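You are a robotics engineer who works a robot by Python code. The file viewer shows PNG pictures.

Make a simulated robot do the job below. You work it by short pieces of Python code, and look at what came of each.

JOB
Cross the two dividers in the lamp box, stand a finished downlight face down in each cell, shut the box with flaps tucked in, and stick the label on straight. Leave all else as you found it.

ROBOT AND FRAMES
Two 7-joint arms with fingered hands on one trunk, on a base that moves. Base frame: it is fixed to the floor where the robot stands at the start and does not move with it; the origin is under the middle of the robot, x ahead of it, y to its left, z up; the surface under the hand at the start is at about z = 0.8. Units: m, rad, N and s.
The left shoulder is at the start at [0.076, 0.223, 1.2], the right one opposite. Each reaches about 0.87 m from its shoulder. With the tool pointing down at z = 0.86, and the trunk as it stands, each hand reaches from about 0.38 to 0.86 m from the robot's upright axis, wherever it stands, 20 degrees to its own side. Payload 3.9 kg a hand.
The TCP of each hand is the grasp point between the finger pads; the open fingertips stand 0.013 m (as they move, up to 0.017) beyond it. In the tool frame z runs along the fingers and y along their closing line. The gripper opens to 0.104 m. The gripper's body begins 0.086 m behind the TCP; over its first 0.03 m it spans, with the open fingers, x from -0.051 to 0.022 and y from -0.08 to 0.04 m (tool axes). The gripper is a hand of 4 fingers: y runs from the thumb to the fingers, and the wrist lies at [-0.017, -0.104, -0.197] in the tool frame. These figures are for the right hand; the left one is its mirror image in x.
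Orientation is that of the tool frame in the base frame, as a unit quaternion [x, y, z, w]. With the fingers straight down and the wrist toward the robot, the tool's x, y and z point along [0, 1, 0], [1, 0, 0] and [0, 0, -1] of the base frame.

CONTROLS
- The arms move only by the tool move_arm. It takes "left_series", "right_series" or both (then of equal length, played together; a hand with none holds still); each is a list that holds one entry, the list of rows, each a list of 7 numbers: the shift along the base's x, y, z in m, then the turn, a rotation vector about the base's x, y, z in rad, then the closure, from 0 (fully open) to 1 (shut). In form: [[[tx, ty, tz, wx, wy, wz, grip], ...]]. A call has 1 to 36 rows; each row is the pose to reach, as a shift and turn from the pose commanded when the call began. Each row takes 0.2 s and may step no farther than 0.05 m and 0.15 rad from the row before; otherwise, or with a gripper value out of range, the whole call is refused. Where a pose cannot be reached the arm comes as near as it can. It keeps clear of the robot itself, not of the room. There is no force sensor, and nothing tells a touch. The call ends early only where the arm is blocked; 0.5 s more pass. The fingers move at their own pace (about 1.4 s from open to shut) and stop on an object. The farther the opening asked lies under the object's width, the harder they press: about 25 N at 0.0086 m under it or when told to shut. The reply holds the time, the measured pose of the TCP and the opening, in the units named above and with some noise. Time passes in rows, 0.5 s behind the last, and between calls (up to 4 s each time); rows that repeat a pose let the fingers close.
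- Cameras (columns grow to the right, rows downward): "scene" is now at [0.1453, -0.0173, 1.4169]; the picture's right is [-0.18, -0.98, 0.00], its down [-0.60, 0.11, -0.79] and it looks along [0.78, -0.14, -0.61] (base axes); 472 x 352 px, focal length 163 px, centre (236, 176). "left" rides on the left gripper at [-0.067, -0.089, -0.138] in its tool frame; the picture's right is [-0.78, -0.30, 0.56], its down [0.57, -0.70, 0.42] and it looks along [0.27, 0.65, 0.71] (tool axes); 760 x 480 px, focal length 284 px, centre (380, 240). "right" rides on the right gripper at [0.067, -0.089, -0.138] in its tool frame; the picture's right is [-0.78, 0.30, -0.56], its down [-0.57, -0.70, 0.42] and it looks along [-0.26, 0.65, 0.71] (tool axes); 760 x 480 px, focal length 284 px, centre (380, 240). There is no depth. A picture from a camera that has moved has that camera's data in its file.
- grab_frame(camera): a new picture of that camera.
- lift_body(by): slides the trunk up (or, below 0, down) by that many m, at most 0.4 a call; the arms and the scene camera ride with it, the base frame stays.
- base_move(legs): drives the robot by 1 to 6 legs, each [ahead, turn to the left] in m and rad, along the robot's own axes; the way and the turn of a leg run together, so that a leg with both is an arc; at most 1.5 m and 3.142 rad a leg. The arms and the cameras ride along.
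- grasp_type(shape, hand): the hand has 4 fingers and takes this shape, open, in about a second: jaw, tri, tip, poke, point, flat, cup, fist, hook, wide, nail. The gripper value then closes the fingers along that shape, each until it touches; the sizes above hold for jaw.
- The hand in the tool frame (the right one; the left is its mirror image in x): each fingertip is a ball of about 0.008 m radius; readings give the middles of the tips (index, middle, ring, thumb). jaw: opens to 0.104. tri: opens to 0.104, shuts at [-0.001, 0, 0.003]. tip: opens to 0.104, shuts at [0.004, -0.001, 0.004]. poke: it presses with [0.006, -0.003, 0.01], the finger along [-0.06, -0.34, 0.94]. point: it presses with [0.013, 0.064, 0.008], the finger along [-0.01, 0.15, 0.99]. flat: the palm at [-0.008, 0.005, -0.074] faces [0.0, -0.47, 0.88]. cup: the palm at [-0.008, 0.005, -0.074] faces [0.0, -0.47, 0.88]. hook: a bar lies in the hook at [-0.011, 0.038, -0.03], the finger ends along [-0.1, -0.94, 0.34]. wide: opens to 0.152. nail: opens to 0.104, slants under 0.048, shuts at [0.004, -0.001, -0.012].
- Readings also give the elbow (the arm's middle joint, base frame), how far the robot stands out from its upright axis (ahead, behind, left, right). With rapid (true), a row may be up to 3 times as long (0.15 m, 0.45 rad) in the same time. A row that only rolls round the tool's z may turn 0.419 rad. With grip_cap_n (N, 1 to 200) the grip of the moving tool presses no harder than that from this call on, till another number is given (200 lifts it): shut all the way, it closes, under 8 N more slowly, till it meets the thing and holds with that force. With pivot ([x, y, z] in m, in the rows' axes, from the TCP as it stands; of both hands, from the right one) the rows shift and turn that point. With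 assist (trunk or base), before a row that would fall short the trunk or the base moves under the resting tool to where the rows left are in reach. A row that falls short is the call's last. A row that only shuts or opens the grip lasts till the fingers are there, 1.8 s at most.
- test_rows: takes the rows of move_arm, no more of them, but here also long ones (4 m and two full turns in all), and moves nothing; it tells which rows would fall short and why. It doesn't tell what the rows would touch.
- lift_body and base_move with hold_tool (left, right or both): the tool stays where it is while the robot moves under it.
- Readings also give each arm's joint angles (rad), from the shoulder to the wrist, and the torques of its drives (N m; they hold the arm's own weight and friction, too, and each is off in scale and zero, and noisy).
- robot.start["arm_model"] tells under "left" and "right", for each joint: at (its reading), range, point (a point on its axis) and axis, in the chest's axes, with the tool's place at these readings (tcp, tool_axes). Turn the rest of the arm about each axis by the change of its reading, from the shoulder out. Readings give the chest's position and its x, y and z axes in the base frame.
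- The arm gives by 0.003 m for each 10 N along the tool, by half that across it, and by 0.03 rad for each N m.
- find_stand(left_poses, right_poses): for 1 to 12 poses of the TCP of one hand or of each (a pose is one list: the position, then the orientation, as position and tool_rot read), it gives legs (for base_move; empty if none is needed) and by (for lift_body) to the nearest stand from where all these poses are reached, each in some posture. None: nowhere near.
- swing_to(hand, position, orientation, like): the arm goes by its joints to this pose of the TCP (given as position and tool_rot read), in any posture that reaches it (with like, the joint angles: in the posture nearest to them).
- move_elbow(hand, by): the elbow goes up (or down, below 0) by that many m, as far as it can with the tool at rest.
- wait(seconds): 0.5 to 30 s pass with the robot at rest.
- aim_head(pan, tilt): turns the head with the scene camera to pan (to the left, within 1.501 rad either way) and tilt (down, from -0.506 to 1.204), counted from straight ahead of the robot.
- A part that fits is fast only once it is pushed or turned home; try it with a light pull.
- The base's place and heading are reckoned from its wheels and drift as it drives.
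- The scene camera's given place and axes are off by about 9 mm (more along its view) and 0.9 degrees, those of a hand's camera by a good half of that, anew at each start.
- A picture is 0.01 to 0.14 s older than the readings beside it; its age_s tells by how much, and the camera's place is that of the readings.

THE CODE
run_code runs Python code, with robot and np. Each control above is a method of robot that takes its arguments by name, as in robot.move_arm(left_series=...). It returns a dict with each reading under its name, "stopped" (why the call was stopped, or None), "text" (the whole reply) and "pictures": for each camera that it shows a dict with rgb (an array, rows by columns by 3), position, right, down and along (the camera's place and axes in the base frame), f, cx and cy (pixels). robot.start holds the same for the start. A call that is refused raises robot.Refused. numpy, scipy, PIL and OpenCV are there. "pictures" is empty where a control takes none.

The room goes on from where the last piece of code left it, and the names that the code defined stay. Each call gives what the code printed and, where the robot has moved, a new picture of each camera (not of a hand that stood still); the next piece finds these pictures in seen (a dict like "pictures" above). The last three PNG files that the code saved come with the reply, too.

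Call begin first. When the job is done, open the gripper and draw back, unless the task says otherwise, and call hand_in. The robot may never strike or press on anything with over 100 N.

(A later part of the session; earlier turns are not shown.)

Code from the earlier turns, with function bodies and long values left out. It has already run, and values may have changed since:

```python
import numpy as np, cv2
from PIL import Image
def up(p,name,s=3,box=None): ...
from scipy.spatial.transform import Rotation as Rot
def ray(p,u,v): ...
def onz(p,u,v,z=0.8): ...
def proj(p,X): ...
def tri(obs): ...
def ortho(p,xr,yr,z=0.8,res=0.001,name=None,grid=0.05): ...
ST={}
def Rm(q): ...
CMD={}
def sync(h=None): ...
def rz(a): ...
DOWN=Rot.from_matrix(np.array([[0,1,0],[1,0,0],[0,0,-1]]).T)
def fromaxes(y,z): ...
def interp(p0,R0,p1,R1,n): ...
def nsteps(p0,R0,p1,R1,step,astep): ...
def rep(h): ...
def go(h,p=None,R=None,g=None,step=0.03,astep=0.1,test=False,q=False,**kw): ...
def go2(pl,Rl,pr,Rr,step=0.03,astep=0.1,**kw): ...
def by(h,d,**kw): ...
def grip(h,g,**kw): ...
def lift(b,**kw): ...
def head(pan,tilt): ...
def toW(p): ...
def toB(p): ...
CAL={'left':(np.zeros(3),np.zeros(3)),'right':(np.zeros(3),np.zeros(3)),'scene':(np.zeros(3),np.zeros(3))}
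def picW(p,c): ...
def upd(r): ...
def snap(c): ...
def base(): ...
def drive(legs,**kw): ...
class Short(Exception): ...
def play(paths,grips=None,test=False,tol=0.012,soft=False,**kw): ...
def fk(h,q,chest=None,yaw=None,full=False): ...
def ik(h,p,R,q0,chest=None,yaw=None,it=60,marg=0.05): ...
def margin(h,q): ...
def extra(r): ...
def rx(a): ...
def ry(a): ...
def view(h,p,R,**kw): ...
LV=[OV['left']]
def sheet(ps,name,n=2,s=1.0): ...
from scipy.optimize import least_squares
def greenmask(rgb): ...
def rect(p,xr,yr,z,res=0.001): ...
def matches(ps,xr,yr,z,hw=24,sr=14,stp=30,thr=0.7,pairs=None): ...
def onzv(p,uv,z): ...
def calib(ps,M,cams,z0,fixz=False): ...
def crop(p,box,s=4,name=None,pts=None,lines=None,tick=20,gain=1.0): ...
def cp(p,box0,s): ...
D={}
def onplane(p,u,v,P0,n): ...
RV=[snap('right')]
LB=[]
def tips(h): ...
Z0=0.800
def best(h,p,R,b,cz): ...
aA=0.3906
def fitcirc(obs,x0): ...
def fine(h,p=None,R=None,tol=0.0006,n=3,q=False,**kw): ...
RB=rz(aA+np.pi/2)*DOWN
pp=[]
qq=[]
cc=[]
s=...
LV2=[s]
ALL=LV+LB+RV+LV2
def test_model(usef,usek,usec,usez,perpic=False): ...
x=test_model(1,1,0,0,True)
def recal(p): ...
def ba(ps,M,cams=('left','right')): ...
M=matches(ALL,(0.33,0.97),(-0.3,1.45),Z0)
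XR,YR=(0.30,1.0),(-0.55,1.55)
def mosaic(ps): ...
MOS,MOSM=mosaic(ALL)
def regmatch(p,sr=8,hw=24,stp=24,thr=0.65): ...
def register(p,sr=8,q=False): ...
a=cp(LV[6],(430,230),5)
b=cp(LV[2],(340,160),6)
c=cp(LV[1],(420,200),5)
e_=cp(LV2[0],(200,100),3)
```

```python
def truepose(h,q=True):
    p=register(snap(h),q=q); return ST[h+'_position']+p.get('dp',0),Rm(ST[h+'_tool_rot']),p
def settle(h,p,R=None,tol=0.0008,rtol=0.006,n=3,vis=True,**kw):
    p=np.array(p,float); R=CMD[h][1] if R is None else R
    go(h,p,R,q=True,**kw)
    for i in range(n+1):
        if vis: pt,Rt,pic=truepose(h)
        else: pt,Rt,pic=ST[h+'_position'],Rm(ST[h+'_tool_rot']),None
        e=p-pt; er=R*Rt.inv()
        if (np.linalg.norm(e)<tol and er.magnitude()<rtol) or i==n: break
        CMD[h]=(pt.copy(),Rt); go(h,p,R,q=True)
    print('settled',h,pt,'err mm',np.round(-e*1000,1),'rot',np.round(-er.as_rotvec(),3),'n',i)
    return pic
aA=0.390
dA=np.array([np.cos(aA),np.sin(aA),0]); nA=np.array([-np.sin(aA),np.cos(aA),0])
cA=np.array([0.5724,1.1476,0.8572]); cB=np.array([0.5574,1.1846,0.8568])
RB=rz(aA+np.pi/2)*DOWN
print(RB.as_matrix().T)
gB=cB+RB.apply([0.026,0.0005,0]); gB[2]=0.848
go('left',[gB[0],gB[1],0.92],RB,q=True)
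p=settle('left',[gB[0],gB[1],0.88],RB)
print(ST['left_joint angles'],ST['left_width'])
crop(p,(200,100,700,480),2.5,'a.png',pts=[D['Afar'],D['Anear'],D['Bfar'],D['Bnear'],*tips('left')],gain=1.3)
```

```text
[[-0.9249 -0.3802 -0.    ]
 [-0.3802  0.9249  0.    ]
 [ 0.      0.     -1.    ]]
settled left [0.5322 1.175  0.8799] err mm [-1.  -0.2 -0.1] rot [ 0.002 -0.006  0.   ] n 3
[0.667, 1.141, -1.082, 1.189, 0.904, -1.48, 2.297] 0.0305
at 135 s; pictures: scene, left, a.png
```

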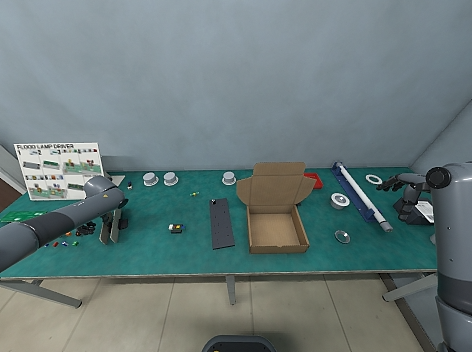

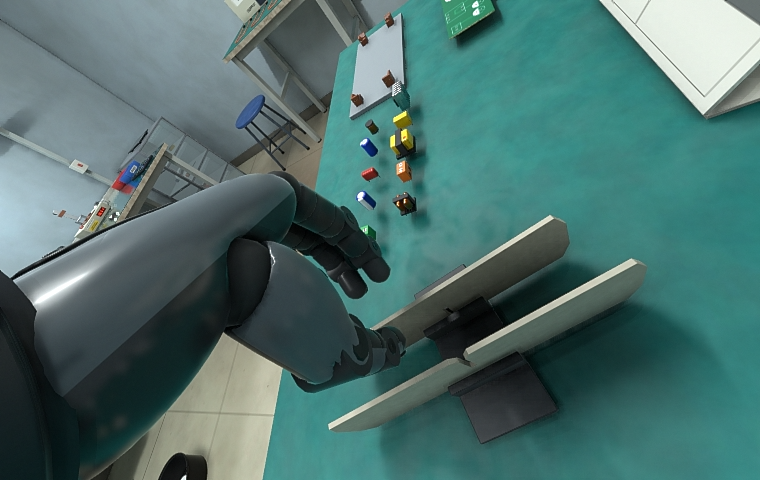

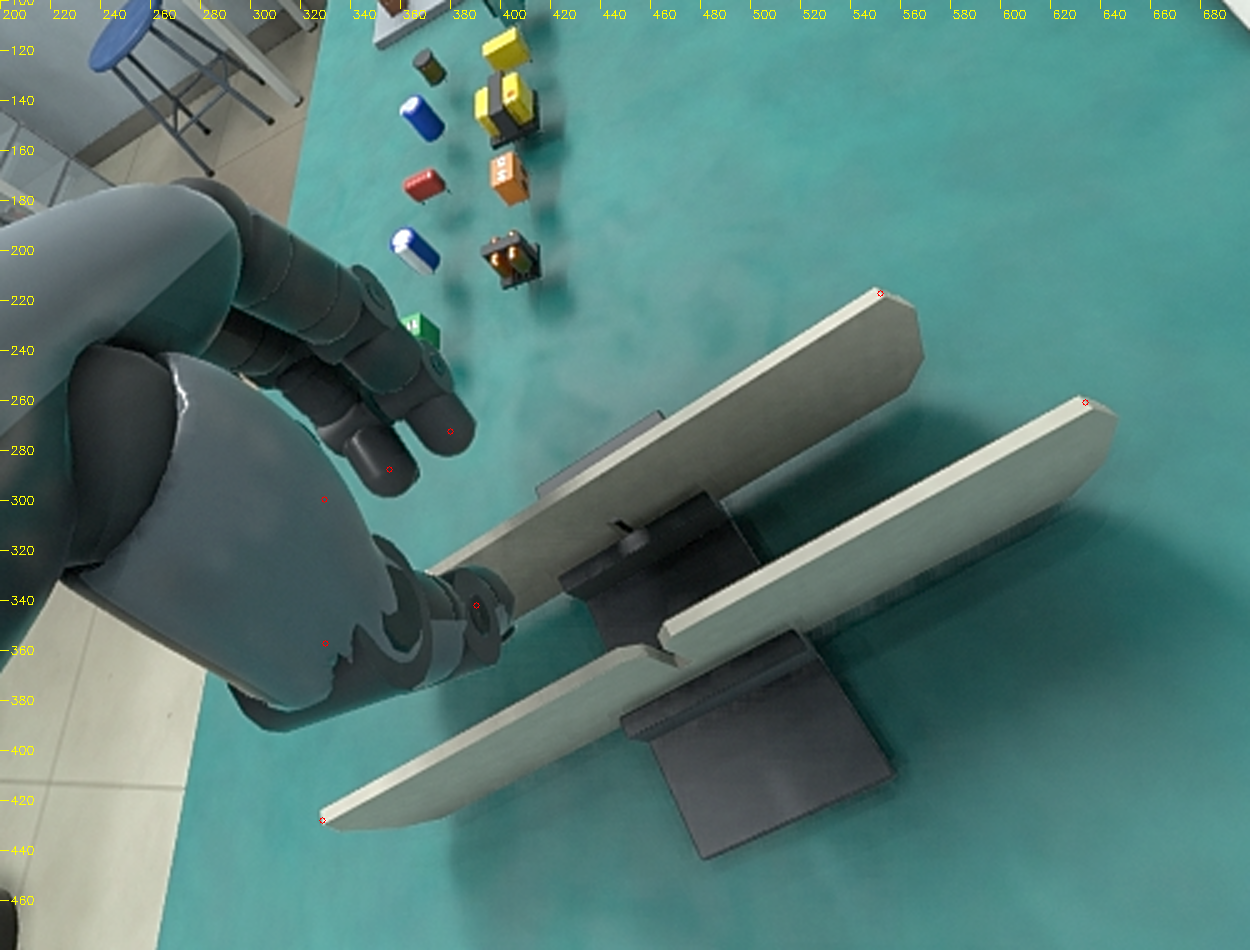

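```python
grip('left',0.84)
go('left',gB,step=0.01)
pt,Rt,p=truepose('left');print(pt-gB)
grip('left',1.0,grip_cap_n=10)
upd(robot.wait(seconds=0.5))
pt,Rt,p=truepose('left');print(pt-gB,ST['left_fingertips'],ST['left_width'])
PB0=p
crop(p,(280,140,680,440),3,'a.png',pts=[D['Afar'],D['Anear'],D['Bfar'],D['Bnear'],*tips('left')],gain=1.3)
```

```text
left pos [0.5334 1.1756 0.8793] err mm [ 0.3  0.4 -0.7] roterr [ 0.002 -0.006  0.   ] w 0.0183 t 136.6
left pos [0.5325 1.1764 0.8462] err mm [-0.6  1.2 -1.8] roterr [ 0.002 -0.004  0.002] w 0.0188 t 137.8
[-0.0011  0.0012 -0.0021]
left pos [0.5329 1.176  0.8466] err mm [-0.3  0.8 -1.4] roterr [ 0.002 -0.006  0.   ] w 0.0022 t 139.5
[-0.0001  0.0014 -0.0015] [[-0.0071, 0.0065, 0.0028], [0.0109, 0.0044, 0.0025], [0.03, 0.004, 0.0004], [-0.0003, -0.0087, 0.0028]] 0.0022
at 140 s; pictures: scene, left, a.png
```

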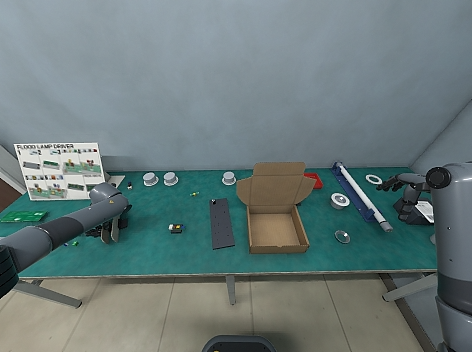

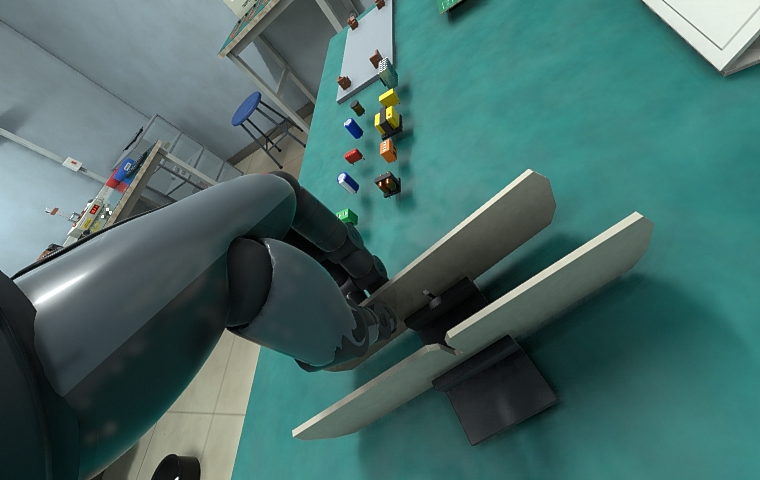

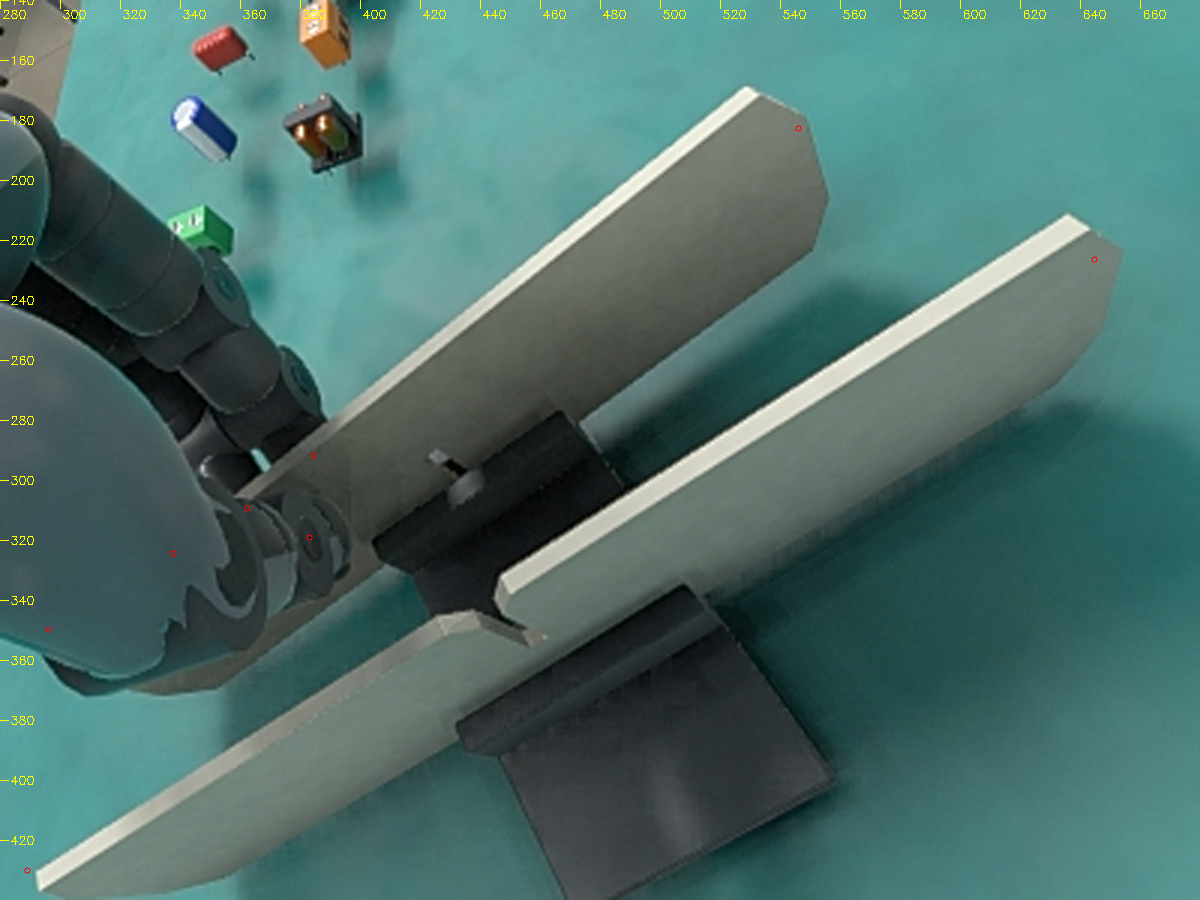

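```python
by('left',[0,0,0.008],step=0.004)
pt,Rt,p1=truepose('left')
by('left',[0,0,0.02],step=0.005)
pt,Rt,p2=truepose('left')
print(ST['left_fingertips'],ST['left_width'])
sheet([crop(q,(280,140,680,480),2,gain=1.3,pts=[D['Afar'],D['Anear'],D['r1']]) for q in(p1,p2)],'a.png')
```

```text
left pos [0.5332 1.1759 0.855 ] err mm [ 0.   0.7 -1. ] roterr [ 0.002 -0.006  0.   ] w 0.0022 t 140.8
left pos [0.5328 1.1755 0.8735] err mm [-0.4  0.3 -2.5] roterr [ 0.002 -0.006  0.002] w 0.0022 t 142.1
[[-0.0071, 0.0065, 0.0028], [0.0109, 0.0044, 0.0025], [0.0302, 0.0034, -0.0004], [-0.0003, -0.0087, 0.0028]] 0.0022
at 142 s; pictures: scene, left, a.png
```

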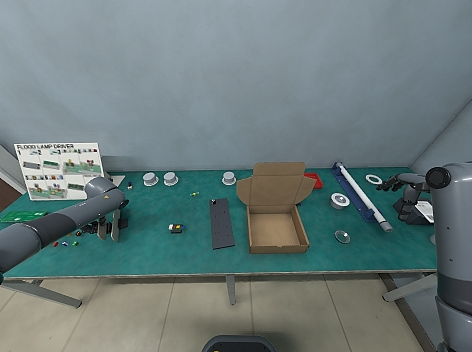

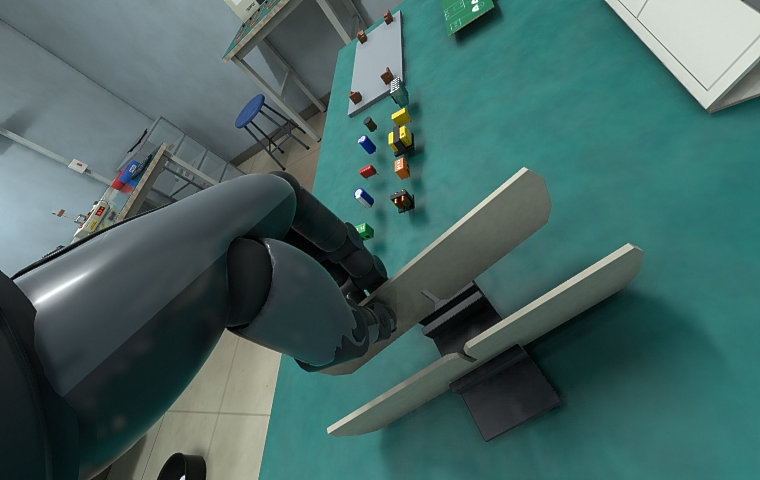

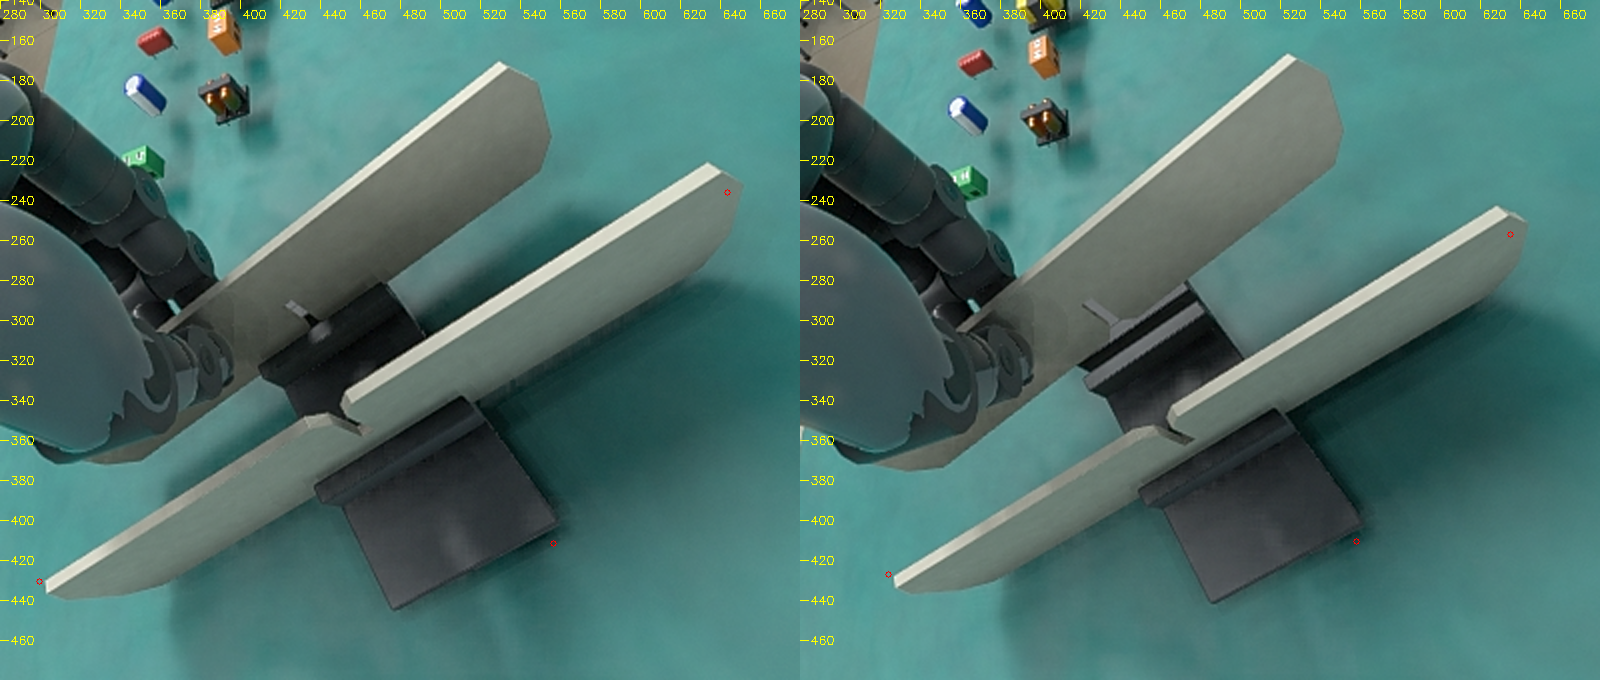

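```python
go('left',[gB[0],gB[1],0.935],step=0.015)
pt,Rt,p3=truepose('left')
crop(p3,(400,150,580,340),6,'a.png',gain=1.4,tick=10)
crop(p3,(290,280,450,390),7,'b.png',gain=1.6,tick=10)
crop(LV2[1],(370,210,690,440),4,'c.png',gain=1.5,tick=10)
```

```text
left pos [0.5304 1.1752 0.9341] err mm [-2.8  0.  -0.9] roterr [-0.005  0.002  0.002] w 0.0022 t 143.4
at 143 s; pictures: scene, left, a.png, b.png, c.png
```

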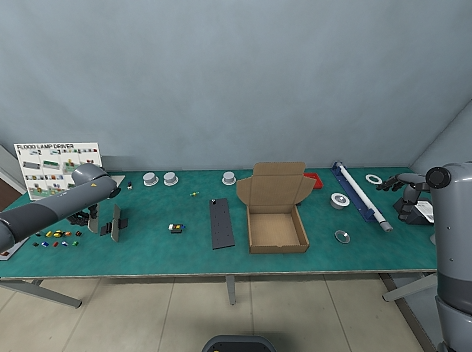

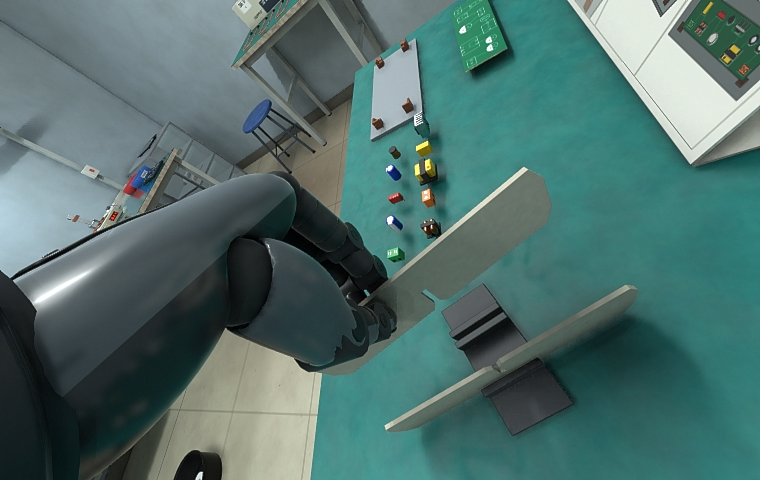

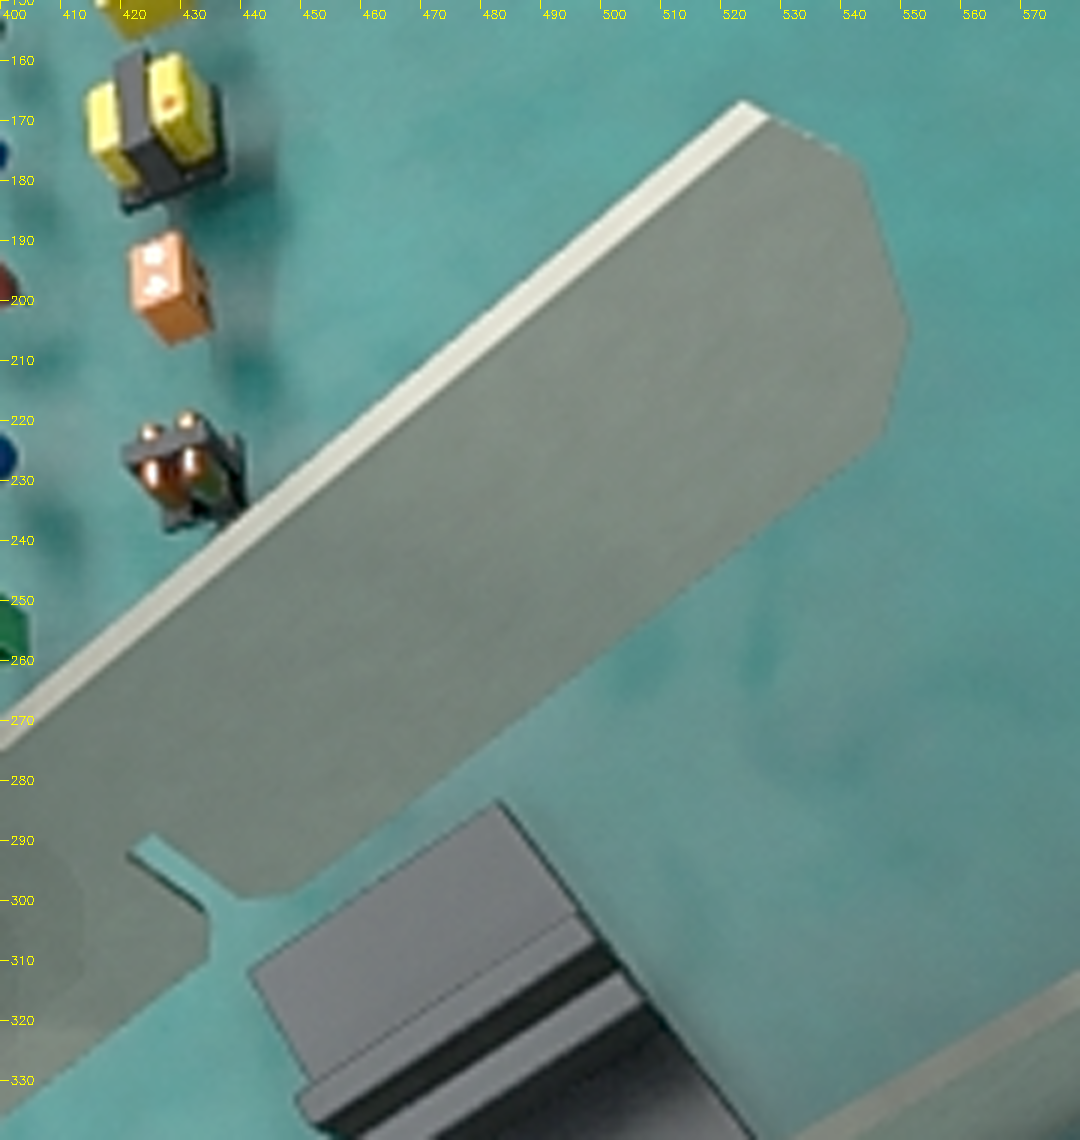

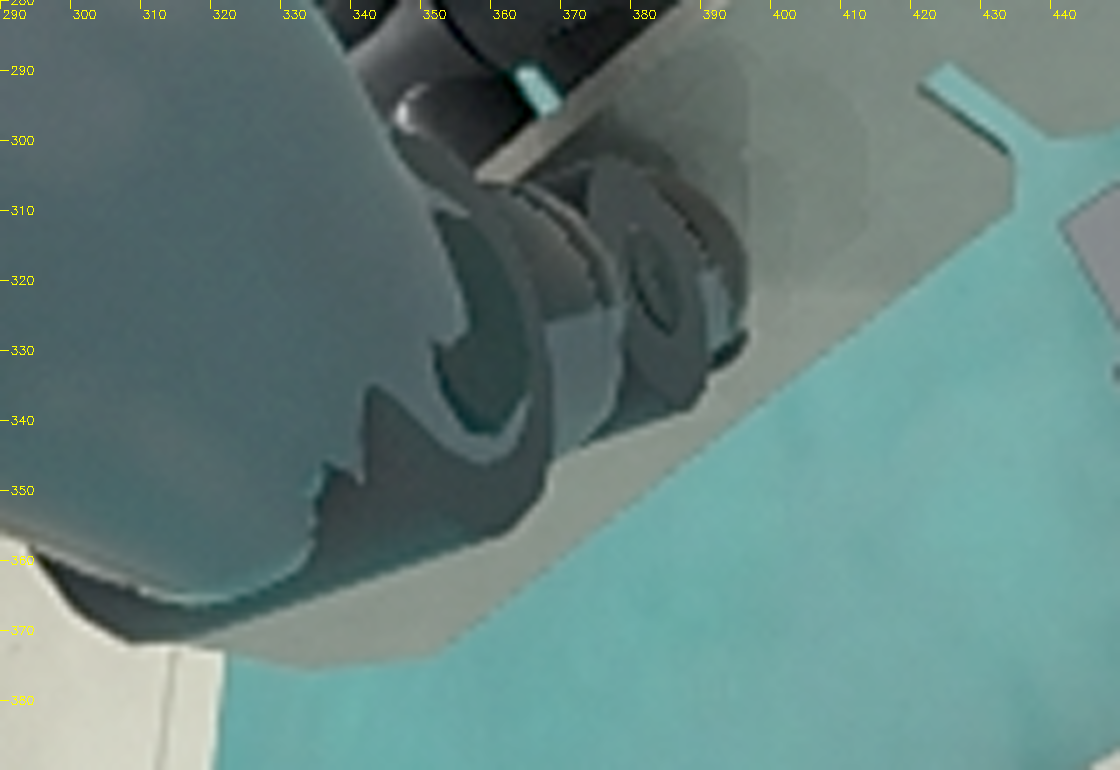

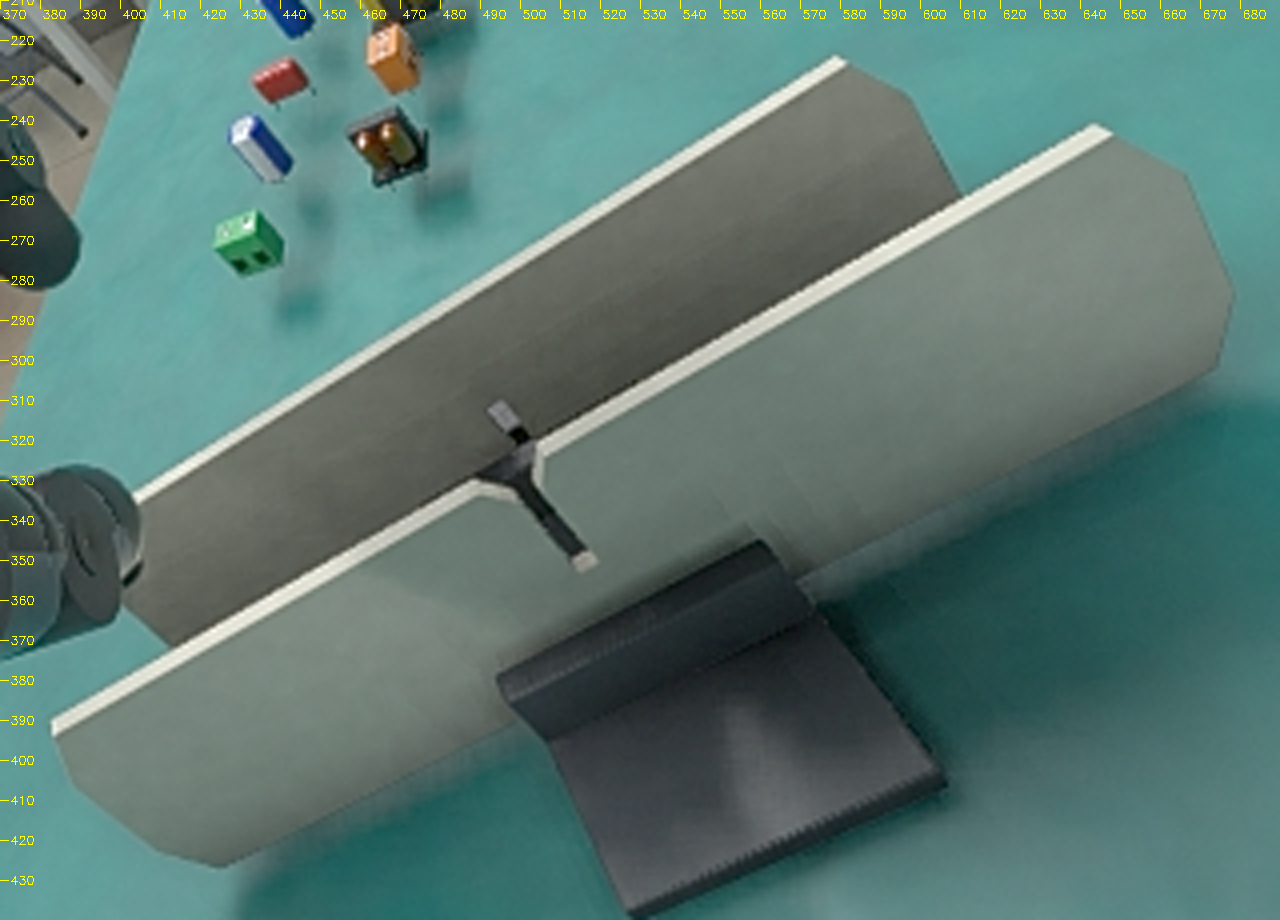

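```python
c=cp(LV2[1],(370,210),4)
for q in [c(1113,135),c(1187,174),c(1235,296),c(1217,367),c(220,869),c(160,851),c(73,785),c(54,738),c(477,491),c(515,502),c(579,573),c(599,562),c(533,488),c(546,458)]:
    X=onplane(*q,cA-nA*0.0017,nA);print(np.round([(X-cA)@dA,X[2]-cA[2]],4))
print('far edge',[np.round((onz(*q,z=cA[2])-cA)@nA,4) for q in (c(1095,122),c(1113,135),c(50,720),c(54,738))])
def pnp(pic,model,uv,R0,t0,pri=None):
    def res(x):
        X=(Rot.from_rotvec(x[3:])*R0).apply(model)+t0+x[:3]
        return (proj(pic,X)-uv).ravel()
    s=least_squares(res,np.zeros(6),x_scale=0.01)
    cov=np.linalg.inv(s.jac.T@s.jac)*0.3**2
    return t0+s.x[:3],Rot.from_rotvec(s.x[3:])*R0,np.round(s.fun.reshape(-1,2),1),np.sqrt(np.diag(cov))
a=cp(p3,(400,150),6);b=cp(p3,(290,280),7)
hB=0.0828;T=0.0017
# divider frame like the tool frame: x along, y across (near face -T), z down, origin at top middle
modB=np.array([[-hB,T,0],[-hB,-T,0],[-hB-0.006,-T,0.014],[-hB-0.006,-T,0.04],[-hB,-T,0.054],[-0.006,-T,0.054],[0.006,-T,0.054],[-0.002,-T,0.027],[0.002,-T,0.027],[hB,-T,0.054],[hB+0.006,-T,0.04]])
uv=np.array([q[1:] for q in [a(741,99),a(771,119),a(860,163),a(911,328),a(884,437),a(287,897),a(208,961),a(153,833),a(126,852),b(440,657),b(315,671)]])
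t,R,e,sd=pnp(p3,modB,uv,Rt,pt+Rt.apply([-0.026,0,-0.01]))
print(t,e,sd)
tB=Rt.inv().apply(t-pt);RBh=Rt.inv()*R
print('in hand',tB,RBh.as_rotvec())
```

```text
[ 0.0928 -0.0001]
[ 0.099  -0.0132]
[ 0.0987 -0.0396]
[ 0.093  -0.0517]
[-0.0928 -0.0512]
[-0.0981 -0.0389]
[-0.0984 -0.0126]
[-0.0929 -0.0003]
[-0.0058  0.0009]
[-0.0024 -0.0051]
[-0.0019 -0.026 ]
[ 0.0018 -0.026 ]
[ 0.0013 -0.0044]
[ 0.0058 -0.0002]
far edge [np.float64(0.0016), np.float64(-0.0018), np.float64(0.0019), np.float64(-0.002)]
[0.5541 1.1873 0.9456] [[-0.2 -0.6]
 [-0.2 -0.9]
 [ 0.4  0.6]
 [-0.4  0.1]
 [-0.7  0.6]
 [ 1.2 -0.5]
 [ 0.4 -0.3]
 [ 0.4  0.5]
 [-0.2  1.4]
 [ 0.3 -0.6]
 [-0.8 -0.3]] [0.0001 0.0002 0.0002 0.0039 0.0021 0.0016]
in hand [-0.0267  0.0013 -0.0112] [ 0.025 -0.008 -0.107]
at 143 s; pictures: none, as the robot has not moved
```

```python
modB=np.array([[-hB,T,0],[-hB,-T,0],[-hB-0.006,-T,0.013],[-hB-0.006,-T,0.039],[-hB,-T,0.052],[-0.0058,-T,0.052],[0.0058,-T,0.052],[-0.0019,-T,0.026],[0.0019,-T,0.026],[hB,-T,0.052],[hB+0.006,-T,0.039]])
t,R,e,sd=pnp(p3,modB,uv,Rt,pt+Rt.apply([-0.026,0,-0.01]))
tB=Rt.inv().apply(t-pt);RBh=Rt.inv()*R
print(e.T,'in hand',tB,RBh.as_rotvec())
def handfor(tobj,Robj,tin,Rin):
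    R=Robj*Rin.inv(); return np.array(tobj)-R.apply(tin),R
ph,Rh=handfor([0.572,1.148,0.945],rz(0.45)*DOWN,tB,RBh)
go('left',ph,Rh,step=0.02,astep=0.08)
pt,Rt,p4=truepose('left')
crop(p4,(330,150,620,480),3.5,'a.png',gain=1.4,tick=10)
crop(p3,(370,270,650,450),5,'b.png',gain=1.4,tick=10)
```

```text
[[-0.3 -0.4  0.1  0.1 -0.2  0.8  0.5  0.4  0.1 -0.3 -0.7]
 [ 0.1 -0.4  0.1  0.1  0.  -0.4 -0.6  0.4  1.  -0.3 -0.2]] in hand [-0.0269  0.0019 -0.0101] [ 0.045  -0.0079 -0.1075]
left pos [0.5622 1.1743 0.9328] err mm [ 0.6  1.4 -2.3] roterr [-0.002 -0.004  0.004] w 0.0004 t 148.1
at 148 s; pictures: scene, left, a.png, b.png
```

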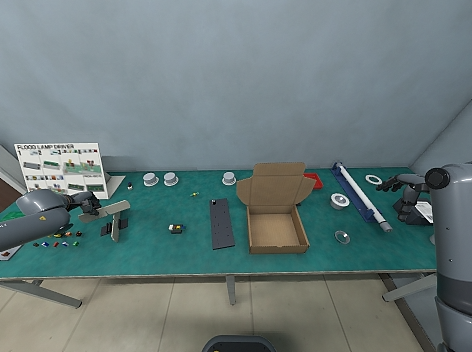

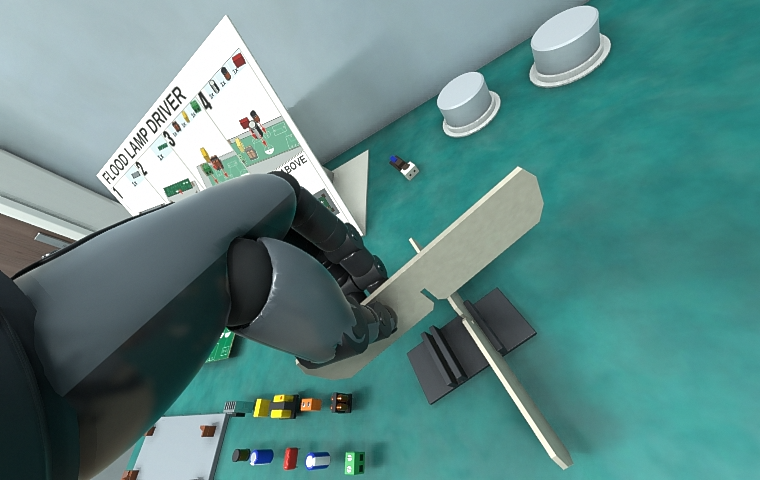

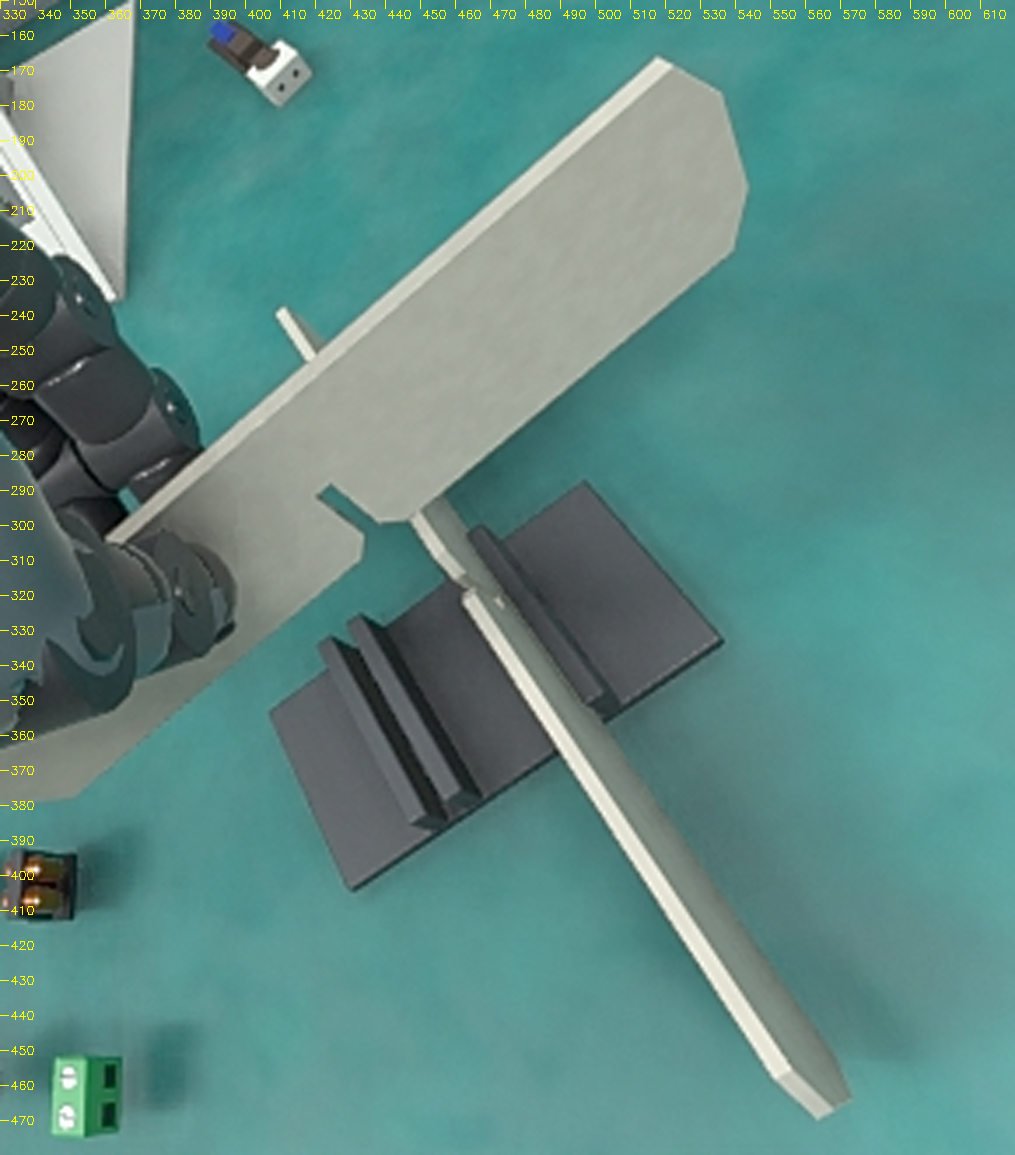

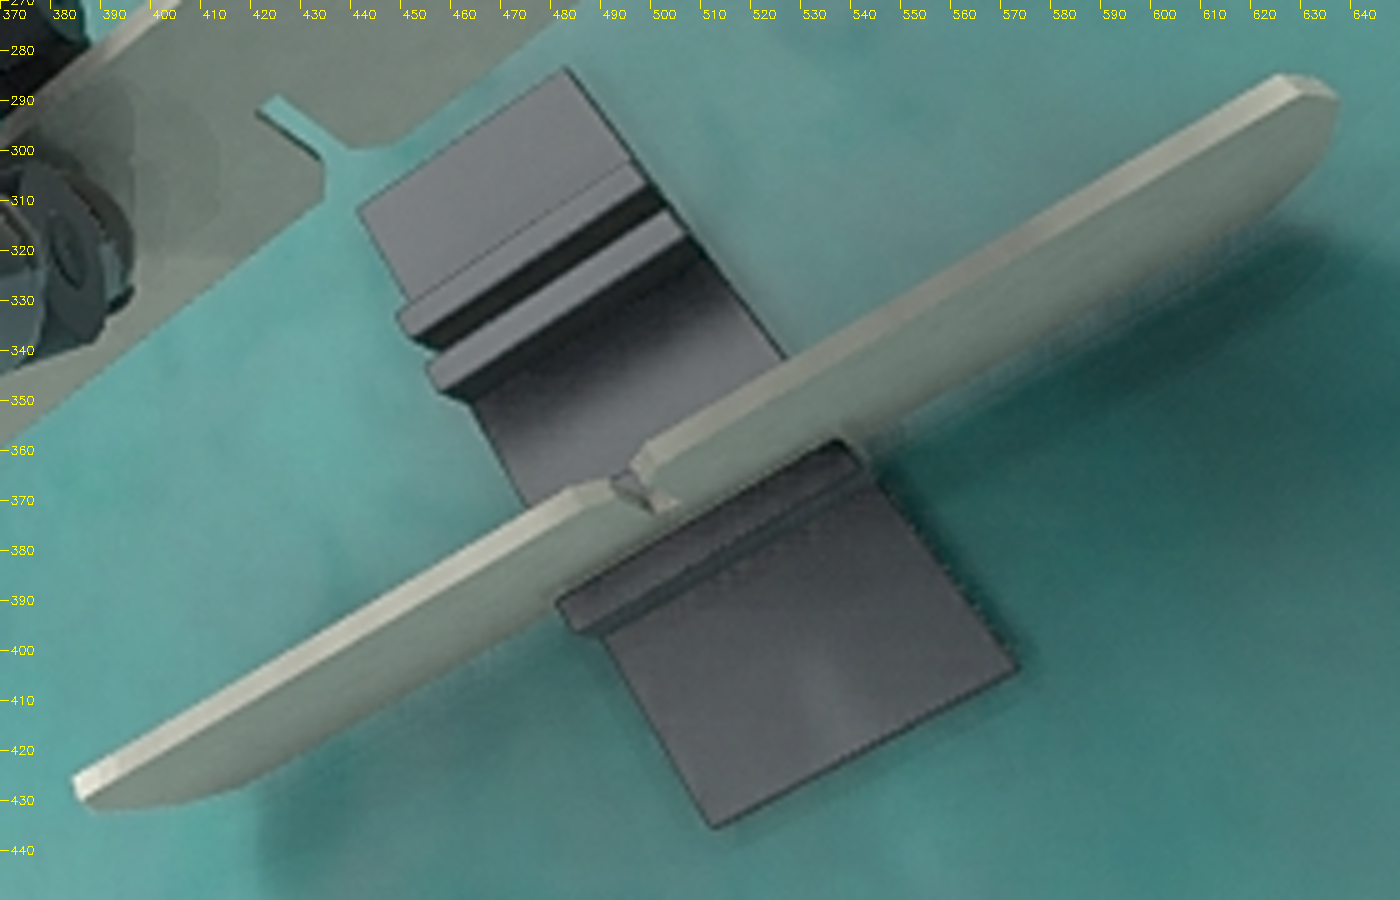

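```python
from scipy.ndimage import map_coordinates
def edgepts(pic,segs,sr=4,stp=4,thr=6):
    im=cv2.GaussianBlur(pic['rgb'].astype(np.float32),(0,0),0.6); out=[]
    for k,(A,Bq) in enumerate(segs):
        a,b=proj(pic,A),proj(pic,Bq);L=np.linalg.norm(b-a)
        if L<3: continue
        d=(b-a)/L;n=np.array([-d[1],d[0]])
        for s in np.linspace(0,1,max(2,int(L/stp))+2)[1:-1]:
            c=a+(b-a)*s; ts=np.arange(-sr-1,sr+1.01,0.25)
            if not(3<c[0]<im.shape[1]-3 and 3<c[1]<im.shape[0]-3): continue
            prof=np.mean([np.stack([map_coordinates(im[...,ch],[(c[1]+o*d[1]+ts*n[1])-0.5,(c[0]+o*d[0]+ts*n[0])-0.5],order=1,mode='nearest') for ch in range(3)],1) for o in(-1,0,1)],0)
            g=np.linalg.norm(prof[4:]-prof[:-4],axis=1);tt=ts[2:-2]
            i=(g*np.exp(-0.5*(tt/(sr*0.8))**2)).argmax()
            while 0<i<len(g)-1 and max(g[i-1],g[i+1])>g[i]: i+=1 if g[i+1]>g[i-1] else -1
            if g[i]<thr or i in(0,len(g)-1): continue
            w=g[max(0,i-2):i+3]**4; t0=(w*tt[max(0,i-2):i+3]).sum()/w.sum()
            out.append((k,*(c+n*t0)))
    return np.array(out)
def edgefit(pics,segfn,x0,srs=(5,3,2,1.5),pri=None,q=False):
    # segfn(x,i) -> segments (world) seen in picture i
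    x=np.array(x0,float)
    for sr in srs:
        E=[edgepts(p,segfn(x,i),sr) for i,p in enumerate(pics)]
        def res(x):
            o=[]
            for i,p in enumerate(pics):
                if len(E[i])==0: continue
                S=np.array(segfn(x,i));a=proj(p,S[:,0]);b=proj(p,S[:,1]);d=b-a;d/=np.linalg.norm(d,axis=1)[:,None]+1e-9
                k=E[i][:,0].astype(int);v=E[i][:,1:]-a[k];o.append(v[:,0]*d[k,1]-v[:,1]*d[k,0])
            if pri is not None: o.append((x-x0)/np.array(pri)*0.3)
            return np.concatenate(o)
        s=least_squares(res,x,loss='cauchy',f_scale=0.5,x_scale=0.01);x=s.x
    r=res(x)
    if not q: print('edgefit n',len(r),'med',np.round(np.median(abs(r)),2),'inl',np.round(np.mean(abs(r)<0.8),2))
    return x
def segsB():
    P_=lambda x,z,y=-T:[x,y,z]
    return np.array([[P_(-hB,0,T),P_(0.008,0,T)],[P_(-hB,0),P_(0.012,0)],[P_(-hB,0),P_(-hB-0.006,0.013)],[P_(-hB-0.006,0.013),P_(-hB-0.006,0.039)],[P_(-hB-0.006,0.039),P_(-hB,0.052)],
      [P_(-hB,0.052),P_(-0.0058,0.052)],[P_(0.0058,0.052),P_(hB,0.052)],[P_(-0.0019,0.027),P_(-0.0019,0.046)],[P_(-0.0058,0.052),P_(-0.0019,0.047)],[P_(hB,0.052),P_(hB+0.006,0.039)]])
def fitB(pic,pt,Rt,tB,RBh,srs=(8,5,3,2,1.5)):
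    S=segsB()
    fn=lambda x,i:(Rt*Rot.from_rotvec(x[3:])*RBh).apply(S.reshape(-1,3)).reshape(-1,2,3)+pt+Rt.apply(tB+x[:3])
    x=edgefit([pic],fn,np.zeros(6),srs,pri=[0.002]*3+[0.05]*3)
    return tB+x[:3],Rot.from_rotvec(x[3:])*RBh,fn(x,0)
a=cp(p4,(330,150),3.5)
uv=np.array([q[1:] for q in [a(657,56),a(672,66),a(722,94),a(749,188),a(734,249),a(410,518),a(362,562),a(331,483),a(316,496),a(78,797)]])
t,R,e,sd=pnp(p4,modB[:10],uv,Rt*RBh,pt+Rt.apply(tB));tB=Rt.inv().apply(t-pt);RBh=Rt.inv()*R;print(tB,RBh.as_rotvec(),e.T)
tB,RBh,S=fitB(p4,pt,Rt,tB,RBh,(2,1.5));print(tB,RBh.as_rotvec())
b=cp(p3,(370,270),5)
for nm,o in dict(Afar=[a(282,309),b(1292,83)],Anear=[a(782,1074),b(80,788)],lip=[a(468,594),b(580,491)]).items():
    X,e=tri(o);D[nm]=X;print(nm,X,e)
d=D['Afar']-D['Anear'];aA=np.arctan2(d[1],d[0]);cA=(D['Afar']+D['Anear'])/2;print(aA,cA,np.linalg.norm(d))
crop(p4,(300,150,580,400),4,'a.png',lines=S,gain=1.3)
```

```text
[-0.0273  0.0033 -0.0102] [ 0.0442  0.0202 -0.1548] [[-0.5  0.1 -0.1  0.  -0.  -0.3  0.3  0.6  0.2 -0.5]
 [ 0.1 -0.2 -0.4 -0.1  0.5  0.6 -1.1  0.4  0.6 -0.3]]
edgefit n 173 med 0.06 inl 1.0
[-0.0275  0.0028 -0.0105] [ 0.0359  0.0255 -0.1569]
Afar [0.6584 1.1878 0.8582] [array([-0.5,  0.2]), array([0.7, 0.8])]
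Anear [0.49   1.1112 0.8573] [array([-0.1,  0. ]), array([0., 0.])]
lip [0.5695 1.1477 0.858 ] [array([-0.7,  0.3]), array([0.4, 0.8])]
0.4268133676487548 [0.5742 1.1495 0.8578] 0.18498706474134738
at 148 s; pictures: a.png
```

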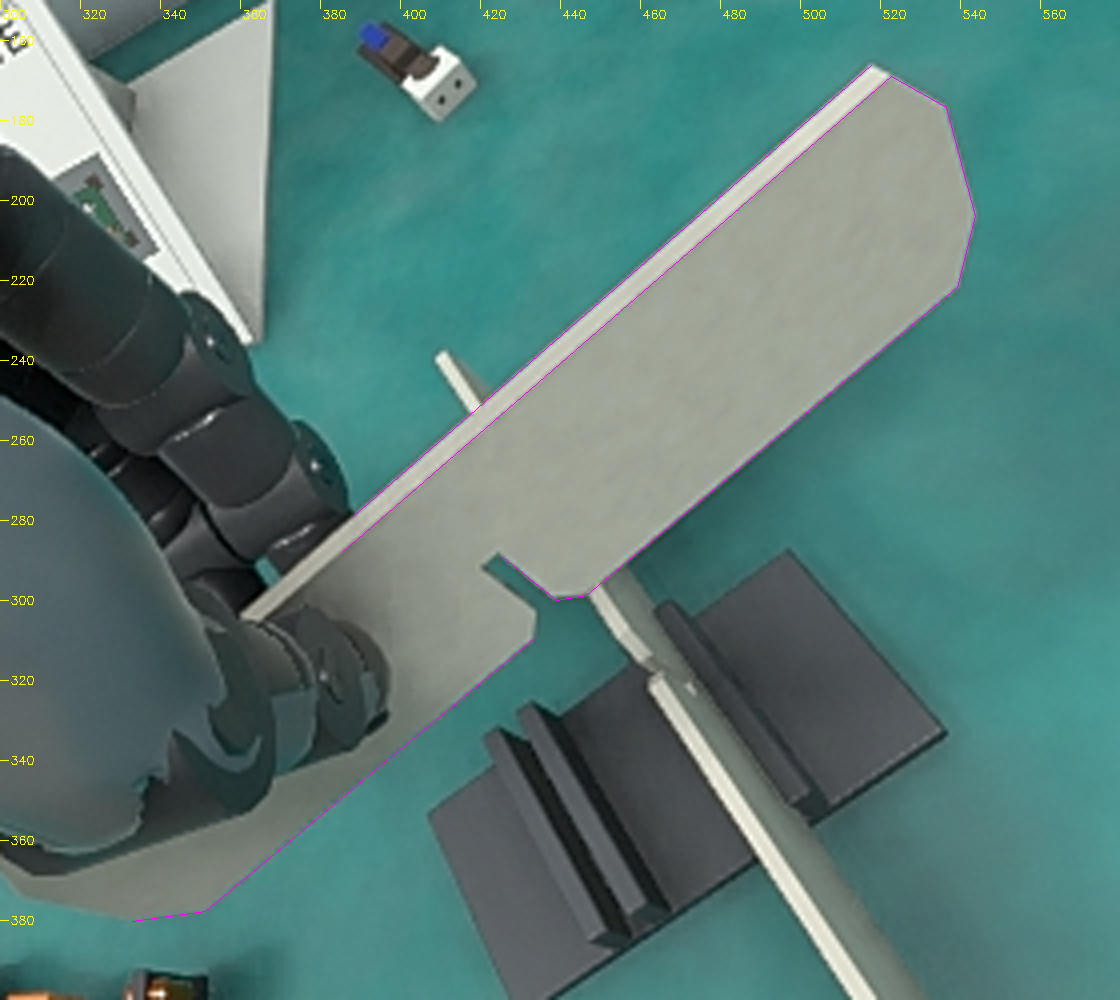

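```python
def servoB(ztop,n=3,tol=0.0006):
    global tB,RBh
    Ro=rz(aA)*DOWN; tgt=np.array([cA[0],cA[1],ztop])
    for i in range(n+1):
        pt,Rt,pic=truepose('left')
        tB,RBh,S=fitB(pic,pt,Rt,tB,RBh,(5,3,2,1.5))
        cur=pt+Rt.apply(tB); Rc=Rt*RBh
        mid=cur+Rc.apply([0,0,0.04])
        print('B top',cur,'err(mid) mm',np.round((mid-tgt+[0,0,0.04])*1000,1),'rot',np.round((Rc*Ro.inv()).as_rotvec(),3),'inhand',tB,RBh.as_rotvec(),ST['left_width'])
        if i==n or (np.linalg.norm((mid-tgt)[:2])<tol and abs(cur[2]-ztop)<0.002 and (Rc*Ro.inv()).magnitude()<0.012): break
        CMD['left']=(pt,Rt); ph,Rh=handfor(tgt,Ro,tB,RBh); go('left',ph,Rh,step=0.008,q=True)
    return pic,S
pic,S=servoB(0.914,4)
crop(pic,(340,200,540,400),5,'a.png',pts=[cA],gain=1.3)
```

```text
edgefit n 173 med 0.06 inl 1.0
B top [0.5733 1.1498 0.9427] err(mid) mm [-0.9  1.6 28.8] rot [ 0.032 -0.001  0.077] inhand [-0.0275  0.0028 -0.0105] [ 0.036   0.0257 -0.157 ] 0.0004
edgefit n 172 med 0.07 inl 1.0
B top [0.5737 1.1493 0.9136] err(mid) mm [-0.5  0.1 -0.4] rot [ 0.007 -0.001 -0.002] inhand [-0.0261  0.0045 -0.0083] [ 0.0324  0.0276 -0.1587] 0.0001
at 149 s; pictures: scene, left, a.png
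```

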